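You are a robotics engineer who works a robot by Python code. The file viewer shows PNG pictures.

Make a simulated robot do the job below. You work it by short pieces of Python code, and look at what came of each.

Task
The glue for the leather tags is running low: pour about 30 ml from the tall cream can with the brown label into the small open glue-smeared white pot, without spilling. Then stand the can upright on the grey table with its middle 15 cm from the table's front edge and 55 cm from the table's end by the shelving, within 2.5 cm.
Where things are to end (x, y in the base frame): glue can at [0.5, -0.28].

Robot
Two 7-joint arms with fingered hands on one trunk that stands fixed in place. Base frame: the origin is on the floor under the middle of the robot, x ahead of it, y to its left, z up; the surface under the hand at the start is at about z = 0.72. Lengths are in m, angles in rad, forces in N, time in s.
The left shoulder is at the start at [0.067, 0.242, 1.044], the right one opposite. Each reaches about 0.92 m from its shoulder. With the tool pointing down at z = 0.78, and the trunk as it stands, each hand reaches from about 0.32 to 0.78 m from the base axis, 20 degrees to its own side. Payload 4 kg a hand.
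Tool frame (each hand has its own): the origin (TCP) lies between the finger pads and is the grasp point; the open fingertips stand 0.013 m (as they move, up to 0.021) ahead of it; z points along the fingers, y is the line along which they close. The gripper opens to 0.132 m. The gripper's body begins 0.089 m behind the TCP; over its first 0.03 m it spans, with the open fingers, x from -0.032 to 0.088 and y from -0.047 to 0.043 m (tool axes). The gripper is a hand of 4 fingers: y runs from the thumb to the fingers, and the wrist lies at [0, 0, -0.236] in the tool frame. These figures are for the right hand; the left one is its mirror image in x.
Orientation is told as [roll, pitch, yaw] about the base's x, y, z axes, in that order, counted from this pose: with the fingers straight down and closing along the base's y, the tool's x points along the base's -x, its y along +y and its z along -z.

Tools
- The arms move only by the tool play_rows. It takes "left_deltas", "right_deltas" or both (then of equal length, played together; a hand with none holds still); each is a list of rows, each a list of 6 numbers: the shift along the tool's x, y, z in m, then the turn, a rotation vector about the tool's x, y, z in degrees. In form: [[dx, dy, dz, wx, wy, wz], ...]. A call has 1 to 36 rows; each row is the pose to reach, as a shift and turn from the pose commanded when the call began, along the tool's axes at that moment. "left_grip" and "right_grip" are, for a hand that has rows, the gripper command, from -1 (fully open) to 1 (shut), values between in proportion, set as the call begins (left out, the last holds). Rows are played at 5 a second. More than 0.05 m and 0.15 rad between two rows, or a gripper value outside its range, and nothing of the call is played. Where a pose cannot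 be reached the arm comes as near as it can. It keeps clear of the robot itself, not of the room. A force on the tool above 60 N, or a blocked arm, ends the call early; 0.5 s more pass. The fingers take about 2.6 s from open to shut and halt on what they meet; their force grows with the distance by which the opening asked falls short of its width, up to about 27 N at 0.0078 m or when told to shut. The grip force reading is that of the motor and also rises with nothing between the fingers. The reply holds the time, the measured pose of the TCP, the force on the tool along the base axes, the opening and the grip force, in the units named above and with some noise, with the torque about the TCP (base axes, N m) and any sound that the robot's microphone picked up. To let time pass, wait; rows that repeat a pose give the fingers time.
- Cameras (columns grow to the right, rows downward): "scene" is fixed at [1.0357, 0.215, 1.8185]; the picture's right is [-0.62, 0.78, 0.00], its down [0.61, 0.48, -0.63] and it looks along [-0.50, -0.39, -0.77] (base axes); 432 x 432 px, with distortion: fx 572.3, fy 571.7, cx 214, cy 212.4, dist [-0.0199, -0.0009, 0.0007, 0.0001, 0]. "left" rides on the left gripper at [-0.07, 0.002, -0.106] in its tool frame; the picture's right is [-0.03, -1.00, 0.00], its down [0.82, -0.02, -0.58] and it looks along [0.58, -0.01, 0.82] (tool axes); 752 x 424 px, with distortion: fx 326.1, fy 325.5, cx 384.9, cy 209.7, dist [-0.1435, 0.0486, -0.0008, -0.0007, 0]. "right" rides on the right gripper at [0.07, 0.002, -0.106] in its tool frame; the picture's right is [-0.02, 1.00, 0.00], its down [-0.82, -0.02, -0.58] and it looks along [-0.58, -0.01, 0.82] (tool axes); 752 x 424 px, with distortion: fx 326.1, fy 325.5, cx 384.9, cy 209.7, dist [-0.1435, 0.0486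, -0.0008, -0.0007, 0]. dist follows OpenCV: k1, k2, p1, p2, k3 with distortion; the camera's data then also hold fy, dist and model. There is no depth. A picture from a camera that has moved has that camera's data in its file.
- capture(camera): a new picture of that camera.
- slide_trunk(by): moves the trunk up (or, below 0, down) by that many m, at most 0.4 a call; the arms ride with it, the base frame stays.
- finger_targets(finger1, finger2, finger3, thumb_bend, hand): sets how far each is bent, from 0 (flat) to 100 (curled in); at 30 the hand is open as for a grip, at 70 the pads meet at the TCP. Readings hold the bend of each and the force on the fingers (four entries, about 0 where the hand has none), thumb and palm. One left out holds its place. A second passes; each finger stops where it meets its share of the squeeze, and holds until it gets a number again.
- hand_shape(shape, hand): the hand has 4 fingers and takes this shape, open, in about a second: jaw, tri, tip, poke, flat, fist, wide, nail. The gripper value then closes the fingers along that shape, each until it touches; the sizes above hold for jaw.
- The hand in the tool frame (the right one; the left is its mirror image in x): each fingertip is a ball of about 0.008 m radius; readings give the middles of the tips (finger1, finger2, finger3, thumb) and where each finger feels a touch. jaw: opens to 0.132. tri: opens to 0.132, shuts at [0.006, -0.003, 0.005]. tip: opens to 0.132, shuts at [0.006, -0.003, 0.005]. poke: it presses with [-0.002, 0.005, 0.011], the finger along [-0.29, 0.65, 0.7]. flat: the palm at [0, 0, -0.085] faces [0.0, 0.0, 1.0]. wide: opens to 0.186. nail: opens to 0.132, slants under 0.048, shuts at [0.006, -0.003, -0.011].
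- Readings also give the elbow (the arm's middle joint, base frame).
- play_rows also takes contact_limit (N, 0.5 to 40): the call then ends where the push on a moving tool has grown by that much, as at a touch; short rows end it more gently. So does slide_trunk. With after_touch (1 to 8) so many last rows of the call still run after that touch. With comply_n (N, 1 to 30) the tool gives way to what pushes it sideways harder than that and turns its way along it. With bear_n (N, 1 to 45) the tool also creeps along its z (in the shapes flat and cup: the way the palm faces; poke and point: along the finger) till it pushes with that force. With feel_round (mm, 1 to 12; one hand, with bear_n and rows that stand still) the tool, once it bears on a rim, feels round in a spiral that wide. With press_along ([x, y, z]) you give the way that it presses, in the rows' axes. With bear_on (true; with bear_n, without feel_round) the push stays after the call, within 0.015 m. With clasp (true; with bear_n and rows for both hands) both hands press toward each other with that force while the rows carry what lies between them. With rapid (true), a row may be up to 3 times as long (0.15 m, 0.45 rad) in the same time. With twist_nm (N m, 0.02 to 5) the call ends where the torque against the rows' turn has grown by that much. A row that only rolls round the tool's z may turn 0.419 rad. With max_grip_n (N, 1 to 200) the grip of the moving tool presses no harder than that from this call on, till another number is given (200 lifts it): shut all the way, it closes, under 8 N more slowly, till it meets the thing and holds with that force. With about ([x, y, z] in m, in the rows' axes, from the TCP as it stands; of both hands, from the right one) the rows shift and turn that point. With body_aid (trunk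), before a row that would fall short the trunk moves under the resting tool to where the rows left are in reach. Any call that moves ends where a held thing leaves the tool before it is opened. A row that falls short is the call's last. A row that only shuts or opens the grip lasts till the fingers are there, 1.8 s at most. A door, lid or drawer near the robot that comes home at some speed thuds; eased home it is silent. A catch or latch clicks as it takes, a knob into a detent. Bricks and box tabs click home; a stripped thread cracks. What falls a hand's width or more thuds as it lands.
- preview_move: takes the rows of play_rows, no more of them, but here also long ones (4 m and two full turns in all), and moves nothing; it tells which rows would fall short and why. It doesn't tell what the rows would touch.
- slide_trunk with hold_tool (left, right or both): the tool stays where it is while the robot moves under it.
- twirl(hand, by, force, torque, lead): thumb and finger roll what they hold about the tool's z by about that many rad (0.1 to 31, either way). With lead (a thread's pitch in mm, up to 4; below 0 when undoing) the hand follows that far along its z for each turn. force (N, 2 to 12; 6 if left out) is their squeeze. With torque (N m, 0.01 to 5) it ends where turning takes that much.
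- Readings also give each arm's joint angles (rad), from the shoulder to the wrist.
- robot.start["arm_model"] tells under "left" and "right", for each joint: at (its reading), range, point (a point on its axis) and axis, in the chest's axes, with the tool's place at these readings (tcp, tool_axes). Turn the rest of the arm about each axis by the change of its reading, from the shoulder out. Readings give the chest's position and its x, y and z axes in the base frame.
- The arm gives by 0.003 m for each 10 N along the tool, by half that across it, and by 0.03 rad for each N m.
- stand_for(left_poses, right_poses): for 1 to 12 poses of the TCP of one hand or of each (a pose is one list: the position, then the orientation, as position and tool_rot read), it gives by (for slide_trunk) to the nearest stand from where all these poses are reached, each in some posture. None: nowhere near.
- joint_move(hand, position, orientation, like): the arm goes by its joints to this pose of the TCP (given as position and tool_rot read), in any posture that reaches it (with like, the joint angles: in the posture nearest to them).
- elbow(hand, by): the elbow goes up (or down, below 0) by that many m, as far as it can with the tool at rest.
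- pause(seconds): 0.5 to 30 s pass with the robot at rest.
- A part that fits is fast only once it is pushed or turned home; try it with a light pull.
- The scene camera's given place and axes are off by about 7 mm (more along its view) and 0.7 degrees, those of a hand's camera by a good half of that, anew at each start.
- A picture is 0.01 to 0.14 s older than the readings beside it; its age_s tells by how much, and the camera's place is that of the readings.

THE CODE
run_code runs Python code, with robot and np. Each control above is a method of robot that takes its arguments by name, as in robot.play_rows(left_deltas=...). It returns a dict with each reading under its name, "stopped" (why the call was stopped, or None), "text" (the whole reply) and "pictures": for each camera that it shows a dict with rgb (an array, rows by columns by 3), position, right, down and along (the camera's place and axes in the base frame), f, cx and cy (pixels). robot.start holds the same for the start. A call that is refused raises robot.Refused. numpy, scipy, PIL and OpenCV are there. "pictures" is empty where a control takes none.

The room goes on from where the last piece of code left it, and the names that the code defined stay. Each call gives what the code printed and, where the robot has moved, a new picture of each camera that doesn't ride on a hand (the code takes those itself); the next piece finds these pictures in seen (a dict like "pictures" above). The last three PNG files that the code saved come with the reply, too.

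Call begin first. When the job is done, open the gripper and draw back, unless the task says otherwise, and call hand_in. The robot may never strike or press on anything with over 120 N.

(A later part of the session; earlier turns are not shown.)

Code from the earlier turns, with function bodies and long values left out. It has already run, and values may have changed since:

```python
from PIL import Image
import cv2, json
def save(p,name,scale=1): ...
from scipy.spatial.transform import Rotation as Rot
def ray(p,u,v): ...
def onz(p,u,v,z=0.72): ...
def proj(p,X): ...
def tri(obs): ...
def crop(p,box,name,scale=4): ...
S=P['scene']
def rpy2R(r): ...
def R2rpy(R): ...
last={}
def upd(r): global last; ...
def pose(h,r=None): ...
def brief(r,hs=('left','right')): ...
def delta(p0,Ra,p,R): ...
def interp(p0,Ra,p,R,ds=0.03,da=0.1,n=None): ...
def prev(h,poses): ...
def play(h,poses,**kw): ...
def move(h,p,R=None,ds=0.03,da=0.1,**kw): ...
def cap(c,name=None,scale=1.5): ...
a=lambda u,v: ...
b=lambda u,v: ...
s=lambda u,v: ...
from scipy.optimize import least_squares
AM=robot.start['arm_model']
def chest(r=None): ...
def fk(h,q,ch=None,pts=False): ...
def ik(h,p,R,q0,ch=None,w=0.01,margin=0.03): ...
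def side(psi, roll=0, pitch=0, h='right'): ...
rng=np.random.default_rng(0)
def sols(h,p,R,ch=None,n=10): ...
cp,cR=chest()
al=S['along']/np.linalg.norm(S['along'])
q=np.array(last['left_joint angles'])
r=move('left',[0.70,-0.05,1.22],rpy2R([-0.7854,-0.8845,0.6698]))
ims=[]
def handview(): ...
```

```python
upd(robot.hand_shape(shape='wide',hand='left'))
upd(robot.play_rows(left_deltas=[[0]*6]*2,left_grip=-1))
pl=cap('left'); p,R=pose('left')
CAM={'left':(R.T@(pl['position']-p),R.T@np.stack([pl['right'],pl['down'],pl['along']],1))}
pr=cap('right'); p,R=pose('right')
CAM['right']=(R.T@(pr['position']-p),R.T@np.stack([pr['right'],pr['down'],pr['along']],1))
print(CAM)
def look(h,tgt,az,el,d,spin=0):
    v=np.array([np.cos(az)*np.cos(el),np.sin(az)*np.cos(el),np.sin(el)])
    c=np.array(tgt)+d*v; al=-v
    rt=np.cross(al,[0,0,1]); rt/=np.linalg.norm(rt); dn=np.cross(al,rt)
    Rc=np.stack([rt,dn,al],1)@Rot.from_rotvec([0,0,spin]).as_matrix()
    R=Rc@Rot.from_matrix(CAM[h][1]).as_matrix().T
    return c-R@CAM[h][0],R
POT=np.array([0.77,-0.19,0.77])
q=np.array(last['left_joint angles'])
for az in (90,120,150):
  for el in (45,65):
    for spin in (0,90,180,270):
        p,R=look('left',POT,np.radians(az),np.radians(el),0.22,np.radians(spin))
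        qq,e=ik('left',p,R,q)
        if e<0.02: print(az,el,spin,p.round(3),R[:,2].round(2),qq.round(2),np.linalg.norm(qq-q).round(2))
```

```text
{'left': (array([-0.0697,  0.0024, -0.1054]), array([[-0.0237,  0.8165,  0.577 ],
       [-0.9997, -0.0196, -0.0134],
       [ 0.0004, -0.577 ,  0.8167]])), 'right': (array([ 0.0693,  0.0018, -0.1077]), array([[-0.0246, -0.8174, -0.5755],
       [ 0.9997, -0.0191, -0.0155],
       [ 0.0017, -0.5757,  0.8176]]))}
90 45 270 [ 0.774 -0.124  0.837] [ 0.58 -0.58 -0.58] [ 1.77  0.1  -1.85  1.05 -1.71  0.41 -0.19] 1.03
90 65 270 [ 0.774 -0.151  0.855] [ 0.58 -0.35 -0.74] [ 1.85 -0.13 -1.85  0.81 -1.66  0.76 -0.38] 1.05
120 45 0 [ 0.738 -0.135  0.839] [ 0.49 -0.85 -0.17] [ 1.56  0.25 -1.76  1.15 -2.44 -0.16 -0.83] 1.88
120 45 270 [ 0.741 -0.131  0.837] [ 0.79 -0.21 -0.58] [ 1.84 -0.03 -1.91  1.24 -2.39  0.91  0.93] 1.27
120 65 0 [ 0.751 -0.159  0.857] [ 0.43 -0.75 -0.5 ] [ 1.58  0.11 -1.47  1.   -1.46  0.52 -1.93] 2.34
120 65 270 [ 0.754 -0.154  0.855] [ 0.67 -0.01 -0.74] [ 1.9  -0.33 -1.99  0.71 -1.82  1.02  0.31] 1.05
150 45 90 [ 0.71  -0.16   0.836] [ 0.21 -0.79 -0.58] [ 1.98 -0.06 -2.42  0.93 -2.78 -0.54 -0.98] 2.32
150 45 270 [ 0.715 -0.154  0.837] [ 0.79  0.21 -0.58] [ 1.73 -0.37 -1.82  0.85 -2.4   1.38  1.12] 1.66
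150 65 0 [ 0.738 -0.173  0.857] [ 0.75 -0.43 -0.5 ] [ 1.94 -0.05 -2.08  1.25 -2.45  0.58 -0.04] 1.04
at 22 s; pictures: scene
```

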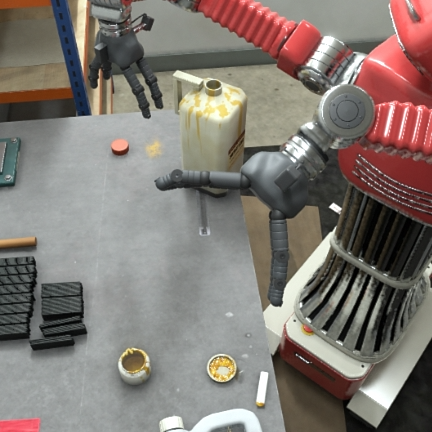

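```python
def go(h,p,R,**kw):
    t=prev(h,interp(*pose(h),np.array(p,float),R)[:36])
    if 'every row is in reach' not in t: print(t); return None
    r=move(h,p,R,**kw); brief(r,[h])
    if 'out of reach' in r['text']: print([l for l in r['text'].split('\n') if 'out of reach' in l])
    return r
p,R=look('left',POT,np.radians(140),np.radians(70),0.25,0)
if go('left',p,R):
    upd(robot.pause(seconds=0.5))
    L3=cap('left','l1.png')
```

```text
t 24.9 stopped None
left [0.7423, -0.1676, 0.8882] [0.03, -0.967, -0.734] F [0.6, -0.5, -0.5] T [0.0, -0.03, 0.0] gap 0.1858 gf 0.0 q [2.032, -0.042, -2.124, 1.168, -1.897, 0.377, -0.6] elb [0.4091, 0.2007, 1.1249]
at 25 s; pictures: scene, l1.png
```

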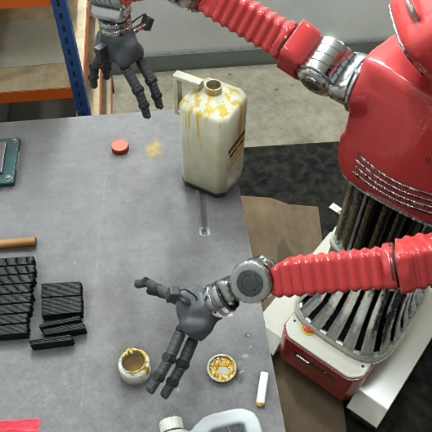

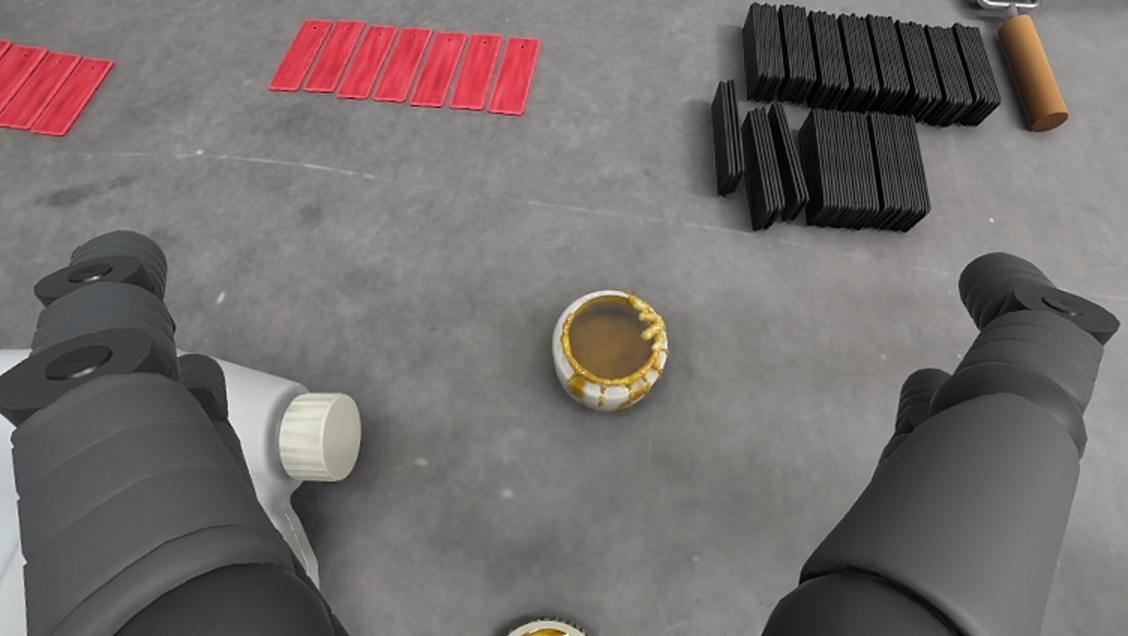

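```python
POT=np.array([0.765,-0.205,0.77])
def zoom(p,X,half=50,scale=8):
    u,v=proj(p,X)[0].round().astype(int)
    im=Image.fromarray(p['rgb']).crop((u-half,v-half,u+half,v+half)).resize((2*half*scale,)*2,Image.BICUBIC)
    return im,(u-half,v-half)
p,R=look('left',POT,np.radians(140),np.radians(75),0.19,0)
if go('left',p,R):
    upd(robot.pause(seconds=0.5)); L4=cap('left')
    im,o4=zoom(L4,POT,60,7); im.save('a.png')
p,R=look('left',POT,np.radians(130),np.radians(45),0.22,0)
if go('left',p,R):
    upd(robot.pause(seconds=0.5)); L5=cap('left')
    im,o5=zoom(L5,POT,60,7); im.save('b.png')
im,o3=zoom(L3,POT,60,7); im.save('c.png')
print(o3,o4,o5)
```

```text
t 26.6 stopped None
left [0.7551, -0.1955, 0.8334] [0.03, -0.877, -0.739] F [-0.1, 0.7, 0.3] T [-0.01, 0.05, -0.03] gap 0.1858 gf 0.1 q [1.874, -0.178, -2.084, 0.878, -1.59, 0.438, -1.005] elb [0.4104, 0.1539, 1.0705]
t 29.3 stopped None
left [0.724, -0.1583, 0.8383] [0.161, -1.395, -1.031] F [-0.4, -0.9, -0.3] T [-0.01, -0.05, 0.01] gap 0.1858 gf 0.0 q [1.311, 0.202, -1.372, 1.297, -2.883, 0.241, -0.717] elb [0.388, 0.2855, 0.8984]
(np.int64(342), np.int64(146)) (np.int64(323), np.int64(146)) (np.int64(323), np.int64(146))
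at 30 s; pictures: scene, a.png, b.png, c.png
```

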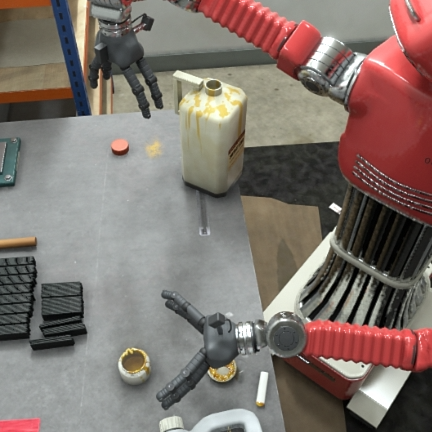

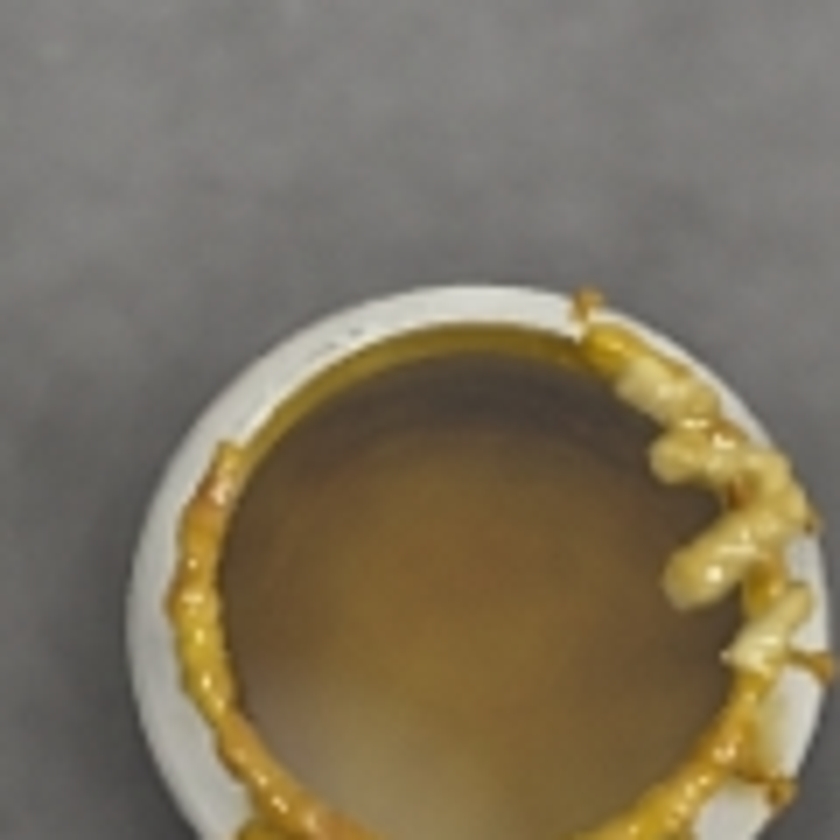

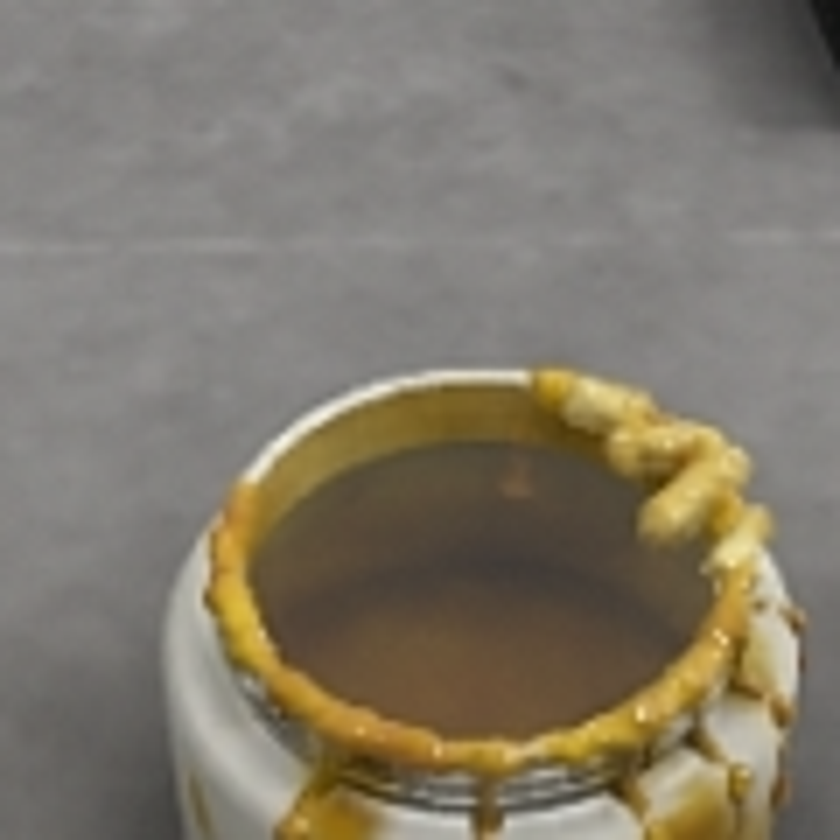

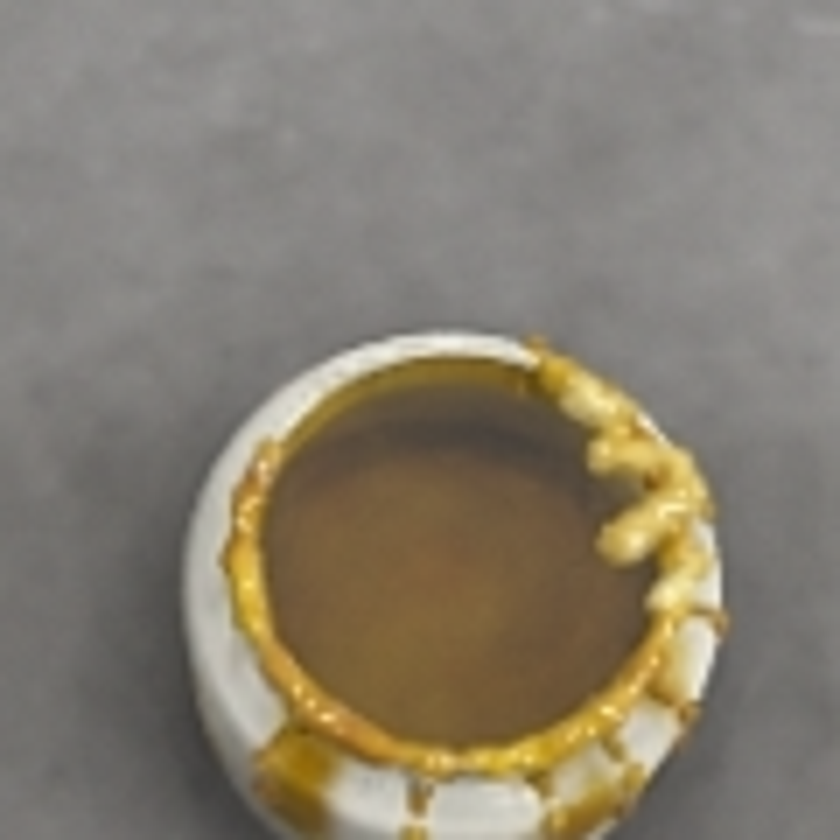

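```python
f3=lambda u,v:(L3,o3[0]+(u+.5)/7-.5,o3[1]+(v+.5)/7-.5)
f4=lambda u,v:(L4,o4[0]+(u+.5)/7-.5,o4[1]+(v+.5)/7-.5)
f5=lambda u,v:(L5,o5[0]+(u+.5)/7-.5,o5[1]+(v+.5)/7-.5)
print('blob',tri([f3(622,545),f4(692,580),f5(665,520)]))
print('rim start',tri([f3(268,448),f4(230,452),f5(245,492)]))
print('rim start2',tri([f3(548,376),f4(604,345),f5(552,386)]))
rim=[f3(450,357),f3(350,385),f3(290,437),f3(263,560),f3(460,745),f3(320,680),f3(620,680),f4(480,323),f4(350,358),f4(260,432),f4(220,600),f4(740,690),f5(470,381),f5(350,410),f5(270,475),f5(250,580),f5(490,740),f5(715,610)]
def fitc(obs,x0,fix=None):
    def f(x):
        c=x[:2] if fix is None else fix
        return [np.linalg.norm(onz(*o,x[2])[:2]-c)-x[3] for o in obs]
    s=least_squares(f,x0);return s.x,np.abs(s.fun).max()
RIM,e=fitc(rim,[0.765,-0.21,0.77,0.024]);print(RIM,e)
lev=[f5(490,562),f5(400,578),f5(600,580),f5(330,620),f3(440,430),f3(340,455),f4(480,395)]
print(fitc(lev,[0,0,0.74,0.028],RIM[:2]))
def circ(c,z,r,n=60):
    t=np.linspace(0,2*np.pi,n);return np.stack([c[0]+r*np.cos(t),c[1]+r*np.sin(t),z+0*t],1)
im,o=zoom(L5,[RIM[0],RIM[1],0.75],70,7);im.save('a.png');print(o)
print(proj(S,RIM[:3]),(105+340/12,335+312/12))
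```

```text
blob (array([ 0.7414, -0.214 ,  0.7649]), [0.0005, 0.0004, 0.0008])
rim start (array([ 0.7754, -0.1913,  0.7641]), [0.0002, 0.0003, 0.0004])
rim start2 (array([ 0.7619, -0.222 ,  0.7641]), [0.0005, 0.0005, 0.0004])
[ 0.7525 -0.2006  0.765   0.0228] 0.0010301240323600976
(array([0.    , 3.7027, 0.7344, 0.025 ]), np.float64(0.0010679939571413832))
(np.int64(323), np.int64(168))
[[137.3969 363.5583]] (133.33333333333334, 361.0)
at 30 s; pictures: a.png
```

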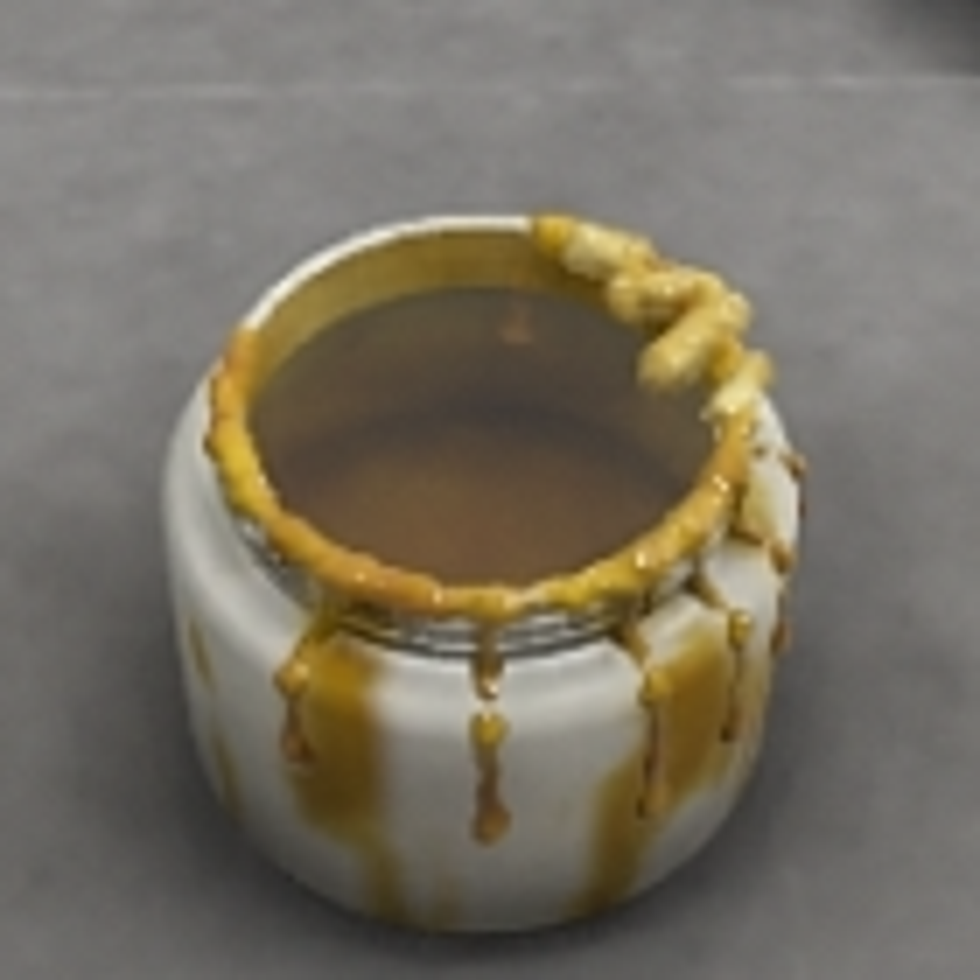

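```python
from PIL import ImageDraw
def overlay(p,X,circles,half=60,scale=7,gain=1.0):
    im,o=zoom(p,X,half,scale)
    if gain!=1: im=Image.fromarray(np.clip(np.array(im)*gain,0,255).astype(np.uint8))
    d=ImageDraw.Draw(im)
    for pts,col in circles:
        uv=(proj(p,pts)-o+.5)*scale-.5
        for u,v in uv: d.ellipse((u-1,v-1,u+1,v+1),fill=col)
    return im
C=RIM[:2]
cs=[(circ(C,0.765,0.0228),'lime'),(circ(C,0.751,0.030),'red'),(circ(C,0.722,0.030),'blue'),(circ(C,0.730,0.028),'cyan')]
a_=overlay(L5,[*C,0.75],cs,55,7,1.4);b_=overlay(L4,[*C,0.755],cs,55,7,1.4)
Image.fromarray(np.hstack([np.array(a_),np.array(b_)])).save('a.png')
for rr in (0.026,0.027,0.028,0.029):
    s_=least_squares(lambda x:[np.linalg.norm(onz(*o,x[0])[:2]-C)-rr for o in lev[:4]],[0.73]);print(rr,s_.x,s_.fun)
```

```text
0.026 [0.7331] [ 0.0003 -0.0002  0.0008 -0.0012]
0.027 [0.7319] [ 0.0005 -0.0002  0.0008 -0.0014]
0.028 [0.7307] [ 0.0006 -0.0001  0.0008 -0.0016]
0.029 [0.7294] [ 0.0007 -0.0001  0.0009 -0.0017]
at 30 s; pictures: a.png
```

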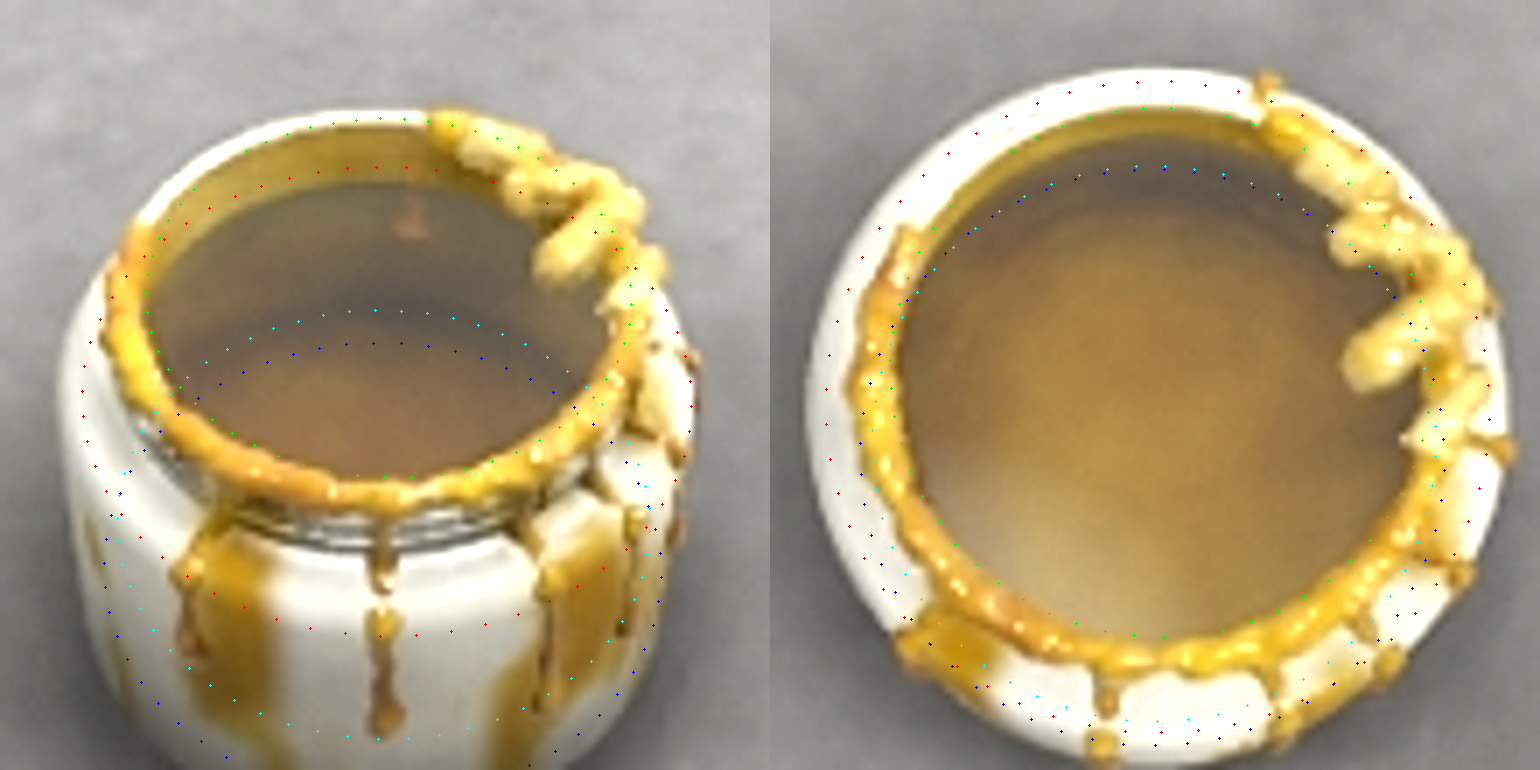

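```python
p,R=pose('left')
go('left',p+[-0.06,0.10,0.15],R)
r=upd(robot.slide_trunk(by=0.15)); brief(r); print(r['chest position'],r['chest axes'],r['trunk travel left (down, up)'])
```

```text
t 31.7 stopped None
left [0.6642, -0.0567, 0.9882] [0.157, -1.394, -1.029] F [0.1, 0.4, -0.3] T [0.02, 0.03, 0.01] gap 0.1858 gf 0.0 q [1.391, 0.529, -1.161, 1.829, -2.463, 0.565, -0.986] elb [0.3704, 0.3967, 0.9426]
t 34.0 stopped None
left [0.6649, -0.0586, 1.1353] [0.142, -1.395, -1.018] F [-0.1, 0.2, -0.1] T [0.0, 0.0, 0.01] gap 0.1858 gf 0.2 q [1.169, 0.431, -0.995, 1.702, -2.314, 0.6, -1.279] elb [0.342, 0.3686, 1.0611]
right [0.4206, -0.4968, 1.2181] [-0.002, 0.002, 0.001] F [0.5, 0.8, 0.1] T [-0.01, 0.0, -0.01] gap 0.1319 gf 0.1 q [2.574, 1.232, -2.042, 1.545, -1.276, 2.004, 1.878] elb [0.1343, -0.5669, 1.3025]
[0.0169, 0.009, 1.1999] [[0.998, -0.0005, -0.0631], [0.0, 1.0, -0.0074], [0.0631, 0.0073, 0.998]] [-0.423, 0.333]
at 34 s; pictures: scene
```

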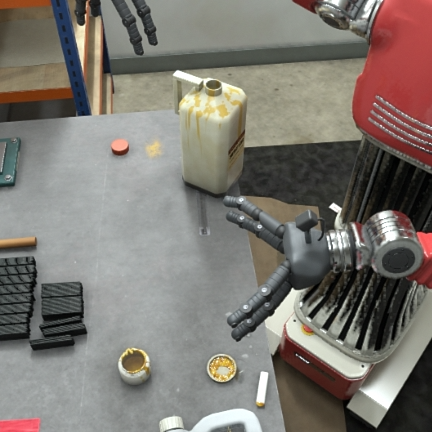

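```python
upd(robot.hand_shape(shape='wide',hand='right'))
if go('right',[0.25,-0.45,1.18],rpy2R([0,0.25,0])):
    upd(robot.pause(seconds=0.5)); R1=cap('right','a.png')
elif go('right',[0.25,-0.45,1.18],rpy2R([0,0,0])):
    upd(robot.pause(seconds=0.5)); R1=cap('right','a.png')
if go('right',[0.08,-0.50,1.12],rpy2R([0,0,0])):
    upd(robot.pause(seconds=0.5)); R2=cap('right','b.png')
```

```text
right hand would fall short: row 3, 4, 5, 6 (row 3: joint 1, 6 at its end (1 is at the shoulder); short by 0.021 m and 0.035 rad; another posture of the arm reaches the last pose; with body_aid the robot looks for a place from which the rows are in reach)
right fingertips at the last pose, as now bent (base frame): [[0.236, -0.349, 1.196], [0.271, -0.349, 1.187], [0.271, -0.553, 1.186], [0.236, -0.552, 1.196]]
right hand would fall short: row 3, 4, 5, 6 (row 3: joint 1, 6 at its end (1 is at the shoulder); short by 0.021 m and 0.0 rad; another posture of the arm reaches the last pose; with body_aid the robot looks for a place from which the rows are in reach)
right fingertips at the last pose, as now bent (base frame): [[0.233, -0.349, 1.192], [0.269, -0.349, 1.191], [0.268, -0.553, 1.191], [0.232, -0.552, 1.192]]
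right hand would fall short: row 3, 4, 5, 6, 7, 8, 9, 10, 11, 12 (row 3: joint 1, 6 at its end (1 is at the shoulder); short by 0.028 m and 0.0 rad; another posture of the arm reaches the last pose; with body_aid the robot looks for a place from which the rows are in reach)
right fingertips at the last pose, as now bent (base frame): [[0.063, -0.399, 1.132], [0.099, -0.399, 1.131], [0.098, -0.603, 1.131], [0.062, -0.602, 1.132]]
at 35 s; pictures: scene
```

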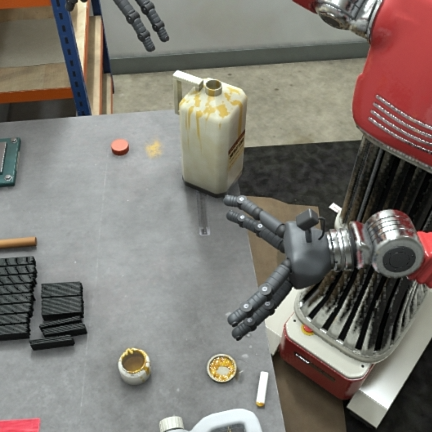

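```python
def ikc(h,p,R,q0,ch=None):
    # continuation IK, pulled a little toward the middles of the ranges
    rg=np.array(AM[h]['range']);mid=rg.mean(1);hw=(rg[:,1]-rg[:,0])/2
    lo=rg[:,0]+0.02;hi=rg[:,1]-0.02;q0=np.clip(q0,lo+1e-6,hi-1e-6)
    def f(q):
        pp,RR=fk(h,q,ch)
        return np.r_[(pp-p)*5,Rot.from_matrix(RR@R.T).as_rotvec(),0.02*(q-q0),0.01*((q-mid)/hw)**3]
    s=least_squares(f,q0,bounds=(lo,hi),max_nfev=40)
    return s.x,np.linalg.norm(s.fun[:6])
psi0=0.157
q=np.array([-0.9,0.4,0.4,1.9,0.1,0.9,2.0])
way=[([0.10,-0.445,0.84],side(psi0)),([0.2,-0.43,0.84],side(psi0)),([0.22,-0.43,0.88],side(psi0)),([0.47,-0.36,0.88],side(0)),([0.72,-0.25,0.88],side(-0.4)),([0.67,-0.33,0.88],side(-0.4,0.9)),([0.655,-0.355,0.83],side(-0.4,1.6)),([0.655,-0.355,0.87],side(-0.4,1.9))]
pp,RR=np.array(way[0][0]),way[0][1]
for p,R in way:
    for a_,b_ in interp(pp,RR,np.array(p),R,0.05,0.2): q,e=ikc('right',a_,b_,q)
    pp,RR=np.array(p),R
    print(p,q.round(2),round(e,4),fk('right',q,None,True)[2][3].round(2))
print(robot.stand_for(right_poses=[list(map(float,list(p)+list(R2rpy(R)+[0,1e-3,0]))) for p,R in way])['text'])
print(last['right_joint angles'])
```

```text
[0.1, -0.445, 0.84] [-1.13  0.03  0.71  1.84 -0.38  1.13  2.45] 0.001 [-0.28 -0.27  1.04]
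[0.2, -0.43, 0.84] [-1.01  0.11  0.62  1.97 -0.45  0.84  2.51] 0.0002 [-0.26 -0.3   1.01]
[0.22, -0.43, 0.88] [-1.06  0.15  0.65  2.1  -0.43  0.73  2.57] 0.0003 [-0.26 -0.31  1.02]
[0.47, -0.36, 0.88] [-0.44  0.35  0.15  2.11 -0.38 -0.08  2.33] 0.0001 [-0.09 -0.37  0.89]
[0.72, -0.25, 0.88] [ 0.38 -0.21  0.04  1.36 -1.54 -0.42  2.87] 0.0027 [ 0.17 -0.17  0.88]
[0.67, -0.33, 0.88] [ 0.24  0.14 -0.16  1.59 -1.14 -0.58  1.93] 0.0002 [ 0.13 -0.29  0.86]
[0.655, -0.355, 0.83] [ 0.22  0.3  -0.29  1.49 -1.26 -0.65  1.56] 0.0001 [ 0.12 -0.34  0.86]
[0.655, -0.355, 0.87] [ 0.24  0.38 -0.35  1.61 -1.07 -0.75  1.13] 0.0003 [ 0.12 -0.36  0.87]
solution.py:74: UserWarning: Gimbal lock detected. Setting third angle to zero since it is not possible to uniquely determine all angles.
by: -0.1
[2.576, 1.232, -2.042, 1.546, -1.276, 2.004, 1.878]
at 35 s; pictures: scene
```

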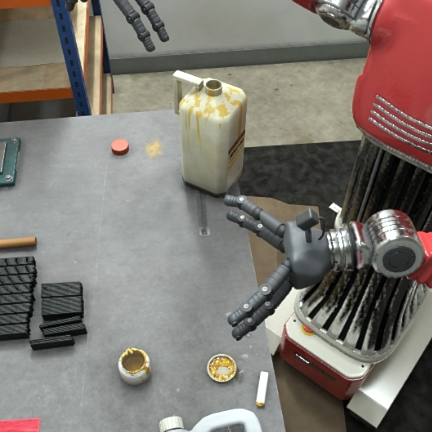

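```python
import warnings; warnings.filterwarnings('ignore')
qc=np.array(last['right_joint angles'])
qpre,e=ikc('right',np.array([0.09,-0.445,0.84]),side(psi0),np.array([-1.0,0.3,0.5,1.85,-0.2,1.1,2.2]));print(qpre,e)
def showpath(qs,n=6):
    for qa,qb in zip(qs[:-1],qs[1:]):
        for t in np.linspace(0,1,n+1)[1:]:
            qq=qa+(qb-qa)*t;p,R,PP=fk('right',qq,None,True)
            print(qq.round(2),'tcp',p.round(2),'z',R[:,2].round(2),'wr',PP[5].round(2),'el',PP[3].round(2))
showpath([qc,qpre],12)
```

```text
[-1.1319  0.0151  0.7318  1.8226 -0.3898  1.1598  2.464 ] 0.000605260596739174
[ 2.27  1.13 -1.81  1.57 -1.2   1.93  1.93] tcp [ 0.46 -0.42  1.17] z [-0.07  0.07 -1.  ] wr [ 0.47 -0.44  1.41] el [ 0.18 -0.55  1.29]
[ 1.96  1.03 -1.58  1.59 -1.13  1.86  1.98] tcp [ 0.47 -0.33  1.12] z [-0.17  0.19 -0.97] wr [ 0.51 -0.38  1.35] el [ 0.23 -0.53  1.26]
[ 1.65  0.93 -1.35  1.62 -1.05  1.79  2.02] tcp [ 0.46 -0.24  1.07] z [-0.31  0.35 -0.89] wr [ 0.54 -0.33  1.28] el [ 0.27 -0.51  1.21]
[ 1.34  0.83 -1.12  1.64 -0.98  1.72  2.07] tcp [ 0.44 -0.16  1.04] z [-0.45  0.53 -0.72] wr [ 0.54 -0.29  1.21] el [ 0.29 -0.48  1.13]
[ 1.03  0.72 -0.89  1.66 -0.91  1.65  2.12] tcp [ 0.41 -0.1   1.02] z [-0.55  0.69 -0.46] wr [ 0.54 -0.27  1.13] el [ 0.28 -0.46  1.05]
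[ 0.72  0.62 -0.66  1.68 -0.83  1.58  2.17] tcp [ 0.38 -0.07  1.01] z [-0.55  0.82 -0.14] wr [ 0.51 -0.27  1.05] el [ 0.24 -0.43  0.97]
[ 0.41  0.52 -0.42  1.71 -0.76  1.51  2.22] tcp [ 0.37 -0.07  1.01] z [-0.41  0.89  0.19] wr [ 0.47 -0.28  0.96] el [ 0.17 -0.41  0.91]
[ 0.1   0.42 -0.19  1.73 -0.69  1.44  2.27] tcp [ 0.37 -0.1   0.99] z [-0.13  0.88  0.45] wr [ 0.4  -0.31  0.88] el [ 0.08 -0.38  0.87]
[-0.2   0.32  0.04  1.75 -0.61  1.37  2.32] tcp [ 0.36 -0.17  0.94] z [0.23 0.79 0.57] wr [ 0.3  -0.36  0.81] el [-0.02 -0.35  0.86]
[-0.51  0.22  0.27  1.78 -0.54  1.3   2.37] tcp [ 0.31 -0.25  0.89] z [0.59 0.63 0.51] wr [ 0.17 -0.4   0.77] el [-0.13 -0.32  0.89]
[-0.82  0.12  0.5   1.8  -0.46  1.23  2.42] tcp [ 0.22 -0.35  0.84] z [0.86 0.41 0.29] wr [ 0.01 -0.45  0.77] el [-0.22 -0.3   0.95]
[-1.13  0.02  0.73  1.82 -0.39  1.16  2.46] tcp [ 0.09 -0.45  0.84] z [0.99 0.16 0.  ] wr [-0.14 -0.48  0.84] el [-0.28 -0.27  1.04]
at 35 s; pictures: none, as the robot has not moved
```

```python
r=upd(robot.slide_trunk(by=0.30)); brief(r); print(r['chest position'],r['chest axes'])
qc=np.array(last['right_joint angles'])
qmid,e=ikc('right',np.array([0.45,-0.45,1.25]),side(0.1),np.array([-0.3,0.6,0.1,2.0,-0.4,0.3,2.1]));print(qmid,e)
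showpath([qc,qmid],10)
```

```text
t 39.1 stopped None
left [0.6655, -0.0571, 1.4361] [0.15, -1.396, -1.025] F [0.2, -0.3, -0.8] T [-0.01, -0.01, 0.01] gap 0.1858 gf 0.0 q [1.1, 0.389, -0.951, 1.63, -2.257, 0.606, -1.382] elb [0.3299, 0.3524, 1.3588]
right [0.4199, -0.4965, 1.518] [-0.002, 0.0, 0.001] F [0.0, 0.0, -0.2] T [0.0, 0.0, -0.01] gap 0.1857 gf 0.2 q [2.412, 1.203, -1.943, 1.484, -1.306, 2.011, 1.855] elb [0.1285, -0.5649, 1.6022]
[0.0018, 0.0114, 1.4969] [[1.0, 0.0, -0.0014], [0.0, 1.0, -0.0073], [0.0014, 0.0073, 1.0]]
[-0.655   0.7244  0.3948  2.109  -0.0243  0.0085  2.398 ] 0.0006028647696716907
[ 2.11  1.16 -1.71  1.55 -1.18  1.81  1.91] tcp [ 0.47 -0.41  1.47] z [ 0.03  0.2  -0.98] wr [ 0.46 -0.45  1.7 ] el [ 0.17 -0.55  1.58]
[ 1.8   1.11 -1.48  1.61 -1.05  1.61  1.96] tcp [ 0.49 -0.3   1.43] z [ 0.    0.45 -0.89] wr [ 0.49 -0.41  1.64] el [ 0.2  -0.54  1.54]
[ 1.49  1.06 -1.24  1.67 -0.92  1.41  2.02] tcp [ 0.49 -0.21  1.4 ] z [-0.05  0.7  -0.71] wr [ 0.5  -0.38  1.57] el [ 0.22 -0.53  1.49]
[ 1.19  1.01 -1.01  1.73 -0.79  1.21  2.07] tcp [ 0.48 -0.15  1.4 ] z [-0.07  0.89 -0.44] wr [ 0.49 -0.36  1.51] el [ 0.22 -0.52  1.43]
[ 0.88  0.96 -0.77  1.8  -0.67  1.01  2.13] tcp [ 0.48 -0.12  1.42] z [-0.    0.99 -0.13] wr [ 0.48 -0.35  1.45] el [ 0.21 -0.52  1.37]
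[ 0.57  0.92 -0.54  1.86 -0.54  0.81  2.18] tcp [ 0.49 -0.13  1.42] z [0.17 0.97 0.15] wr [ 0.45 -0.36  1.39] el [ 0.17 -0.51  1.32]
[ 0.27  0.87 -0.31  1.92 -0.41  0.61  2.24] tcp [ 0.51 -0.18  1.41] z [0.42 0.85 0.32] wr [ 0.41 -0.38  1.33] el [ 0.11 -0.5   1.27]
[-0.04  0.82 -0.07  1.98 -0.28  0.41  2.29] tcp [ 0.52 -0.25  1.37] z [0.69 0.64 0.34] wr [ 0.35 -0.4   1.29] el [ 0.04 -0.5   1.25]
[-0.35  0.77  0.16  2.05 -0.15  0.21  2.34] tcp [ 0.5  -0.35  1.31] z [0.9  0.37 0.22] wr [ 0.29 -0.44  1.26] el [-0.03 -0.49  1.25]
[-0.66  0.72  0.39  2.11 -0.02  0.01  2.4 ] tcp [ 0.45 -0.45  1.25] z [0.99 0.1  0.  ] wr [ 0.21 -0.47  1.25] el [-0.11 -0.48  1.27]
at 39 s; pictures: scene
```

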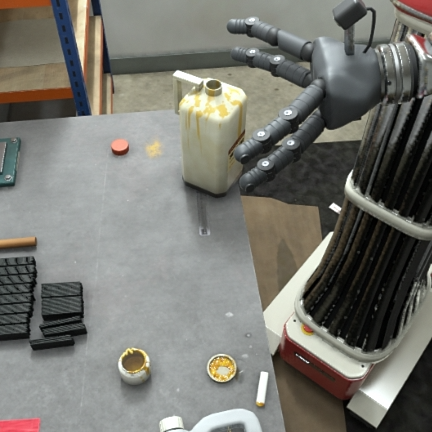

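```python
p,R=pose('left')
r=go('left',[0.60,0.25,1.42],Rot.from_rotvec([0,0,0.7]).as_matrix()@R)
def jm(h,q):
    p,R=fk(h,q)
    R=Rot.from_matrix(R).as_matrix()
    r=upd(robot.joint_move(hand=h,position=list(map(float,p)),orientation=list(map(float,R2rpy(R))),like=list(map(float,q))))
    brief(r,[h]);return r
if r:
    for t in (0.33,0.66,1.0):
        r=jm('right',qc+(qmid-qc)*t)
        if r['stopped']: break
```

```text
t 42.4 stopped None
left [0.5972, 0.2504, 1.4225] [0.134, -1.398, -0.309] F [-0.5, -0.9, 0.1] T [-0.01, -0.01, 0.0] gap 0.1858 gf 0.0 q [0.576, 0.838, -0.466, 2.246, -2.88, 1.03, -0.82] elb [0.1788, 0.4964, 1.307]
t 46.2 stopped None
right [0.4818, -0.1923, 1.4059] [0.879, -0.07, 0.144] F [0.6, 1.4, 1.4] T [-0.02, 0.0, 0.01] gap 0.1857 gf 0.0 q [1.395, 1.058, -1.175, 1.679, -0.867, 1.356, 2.005] elb [0.216, -0.5373, 1.4737]
Traceback (most recent call last):
  File "code20", line 11, in <module>
    r=jm('right',qc+(qmid-qc)*t)
  File "code20", line 7, in jm
    r=upd(robot.joint_move(hand=h,position=list(map(float,p)),orientation=list(map(float,R2rpy(R))),like=list(map(float,q))))
          ~~~~~~~~~~~~~~~~^^^^^^^^^^^^^^^^^^^^^^^^^^^^^^^^^^^^^^^^^^^^^^^^^^^^^^^^^^^^^^^^^^^^^^^^^^^^^^^^^^^^^^^^^^^^^^^^^^
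Refused: it found no way there; nothing moved
at 46 s; pictures: scene
```

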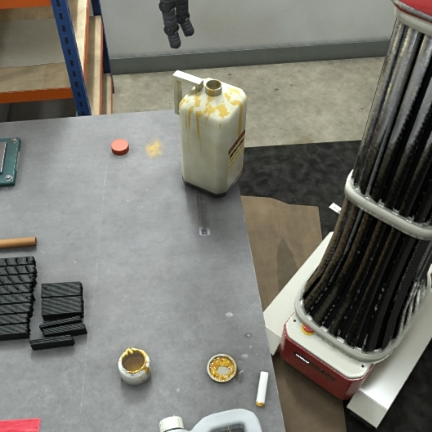

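```python
print(last['text'])
ps=interp(*pose('right'),np.array([0.48,-0.42,1.28]),side(0.15),0.03,0.1)
print(len(ps),prev('right',ps))
q=np.array(last['right_joint angles'])
for a_,b_ in ps: q,e=ikc('right',a_,b_,q)
print(q,e,fk('right',q,None,True)[2][3])
```

```text
time: 46.2
left_position: [0.5973, 0.2506, 1.4223]
left_tool_rot: [0.134, -1.397, -0.311]
left_ft_force: [0.3, -1.7, 0.4]
left_ft_torque: [0.0, -0.01, -0.02]
left_finger_gap: 0.1858
left_gripper_force: 0.1
left_shape: wide
left_bend: [2.0, 2.0, 1.0, 0.0]
left_finger forces: [0.0, 0.0, 0.0, 0.0, 0.0, 0.0]
left_fingertips: [[-0.018, 0.1021, -0.0119], [0.0183, 0.1013, -0.0119], [0.0186, -0.1033, -0.0131], [-0.0179, -0.1012, -0.0142]]
left_joint angles: [0.576, 0.833, -0.461, 2.246, -2.875, 1.035, -0.829]
left_elbow: [0.1788, 0.495, 1.3039]
right_position: [0.4818, -0.1923, 1.4059]
right_tool_rot: [0.879, -0.07, 0.144]
right_ft_force: [0.6, 1.4, 1.4]
right_ft_torque: [-0.02, 0.0, 0.01]
right_finger_gap: 0.1857
right_gripper_force: 0.0
right_shape: wide
right_bend: [2.0, 2.0, 2.0, 0.0]
right_finger forces: [0.1, 0.1, 0.0, 0.0, 0.1, 0.0]
right_fingertips: [[0.0174, 0.1019, -0.0136], [-0.018, 0.1017, -0.0131], [-0.0175, -0.1019, -0.0132], [0.0185, -0.1016, -0.0141]]
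right_joint angles: [1.395, 1.058, -1.175, 1.679, -0.867, 1.356, 2.005]
right_elbow: [0.216, -0.5373, 1.4737]
trunk travel left (down, up): [-0.723, 0.033]
chest position: [0.0001, 0.0099, 1.4973]
chest axes: [[1.0, 0.0, -0.001], [0.0, 1.0, -0.0073], [0.001, 0.0073, 1.0]]
26 every row is in reach
right fingertips at the last pose, as now bent (base frame): [[0.482, -0.521, 1.299], [0.482, -0.521, 1.263], [0.452, -0.32, 1.262], [0.451, -0.321, 1.298]]
[ 0.5683  1.6177 -1.3349  2.1491  1.907   0.8163  0.9719] 0.0002005708326632591 [ 0.0337 -0.5948  1.487 ]
at 46 s; pictures: scene
```

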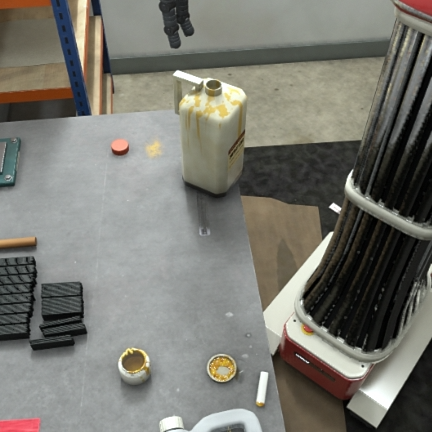

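```python
qmid2,e=ikc('right',np.array([0.50,-0.36,1.32]),side(0.45,0,0.1),np.array([-0.1,0.8,0.0,2.0,-0.3,0.4,2.3]));print(qmid2,e)
try:
    r=jm('right',qmid2)
except robot.Refused as ex:
    print(ex)
    r=upd(robot.elbow(hand='right',by=-0.15));brief(r,['right'])
```

```text
[-0.591   1.2332  0.3038  2.1457  0.1286  0.0022  2.6073] 0.001181506448170422
t 51.6 stopped None
right [0.4993, -0.3604, 1.3205] [0.001, 1.471, -2.69] F [0.0, 0.1, 0.3] T [-0.02, 0.01, -0.02] gap 0.1857 gf 0.0 q [-0.588, 1.223, 0.288, 2.114, 0.164, 0.044, 2.562] elb [-0.0197, -0.5755, 1.3882]
at 52 s; pictures: scene
```

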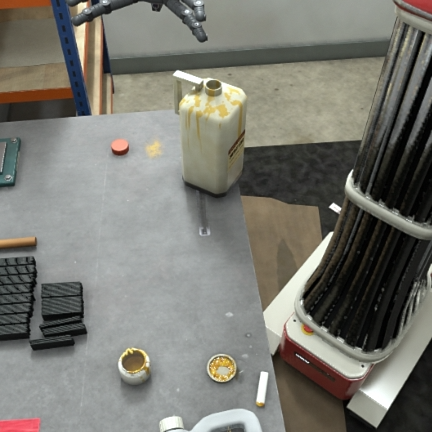

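```python
r=upd(robot.elbow(hand='right',by=-0.08));brief(r,['right'])
if go('right',[0.22,-0.44,1.13],side(psi0,0,0.45)):
    upd(robot.pause(seconds=0.5)); R1=cap('right','a.png')
    if go('right',[0.10,-0.45,1.10],side(psi0,0,0.25)):
        upd(robot.pause(seconds=0.5)); R2=cap('right','b.png')
```

```text
t 52.0 stopped None
right [0.4991, -0.3604, 1.3205] [0.004, 1.473, -2.684] F [-0.5, 0.1, -0.2] T [0.01, 0.0, -0.03] gap 0.1857 gf 0.0 q [-0.588, 1.223, 0.288, 2.114, 0.164, 0.044, 2.562] elb [-0.0197, -0.5755, 1.3882]
t 57.2 stopped None
right [0.221, -0.4397, 1.1307] [0.001, 1.118, -2.988] F [0.0, -0.9, 0.9] T [-0.01, 0.01, 0.02] gap 0.1857 gf 0.0 q [-0.908, 0.038, 0.841, 2.208, 1.642, -0.845, 0.384] elb [-0.2457, -0.2775, 1.2658]
t 59.8 stopped None
right [0.0986, -0.449, 1.0975] [0.009, 1.32, -2.976] F [0.4, -0.1, 0.0] T [0.01, 0.0, -0.02] gap 0.1857 gf 0.0 q [-0.922, -0.152, 1.007, 1.874, 2.133, -1.187, -0.229] elb [-0.2516, -0.2151, 1.27]
at 60 s; pictures: scene, a.png, b.png
```

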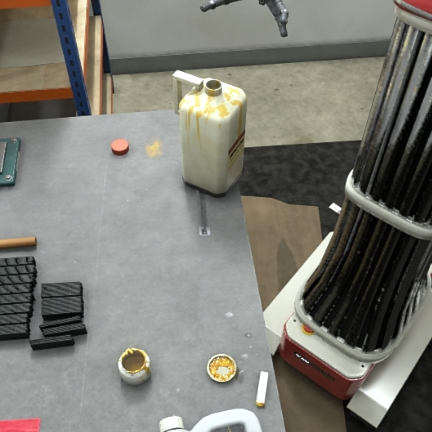

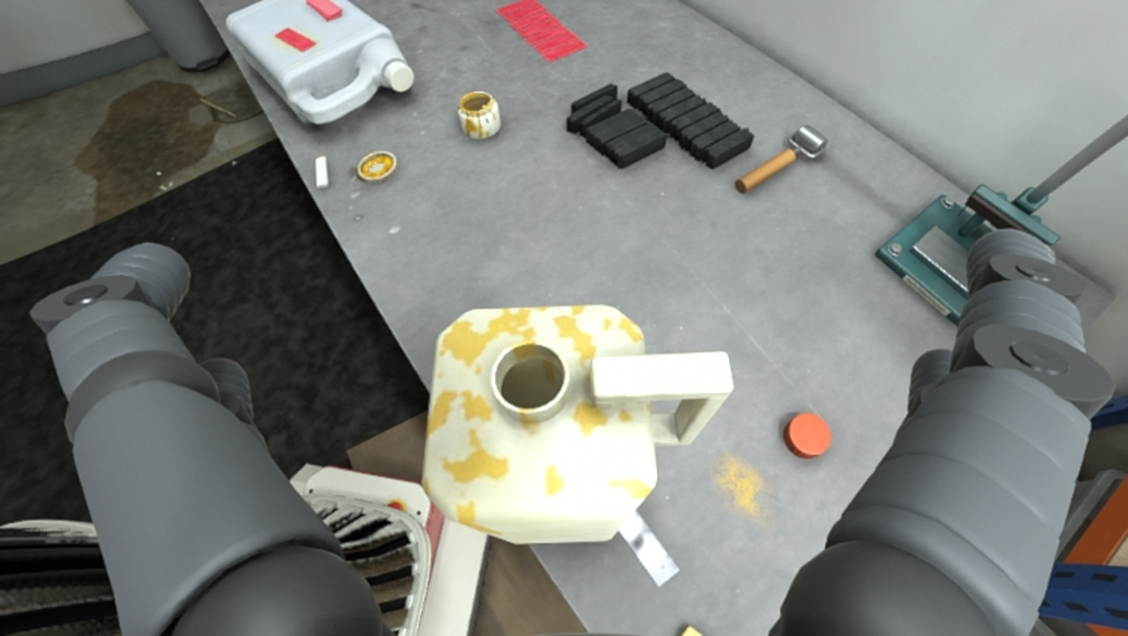

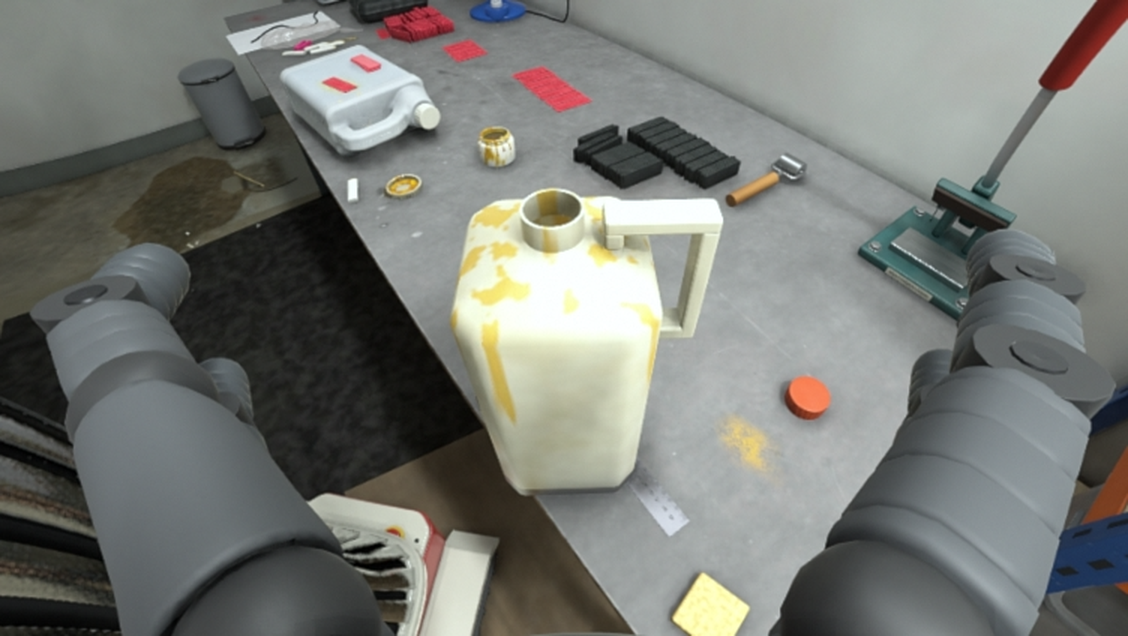

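```python
crop(R1,(270,190,500,375),'a.png',5)
crop(R2,(285,115,495,340),'b.png',5)
```

```text
at 60 s; pictures: a.png, b.png
```

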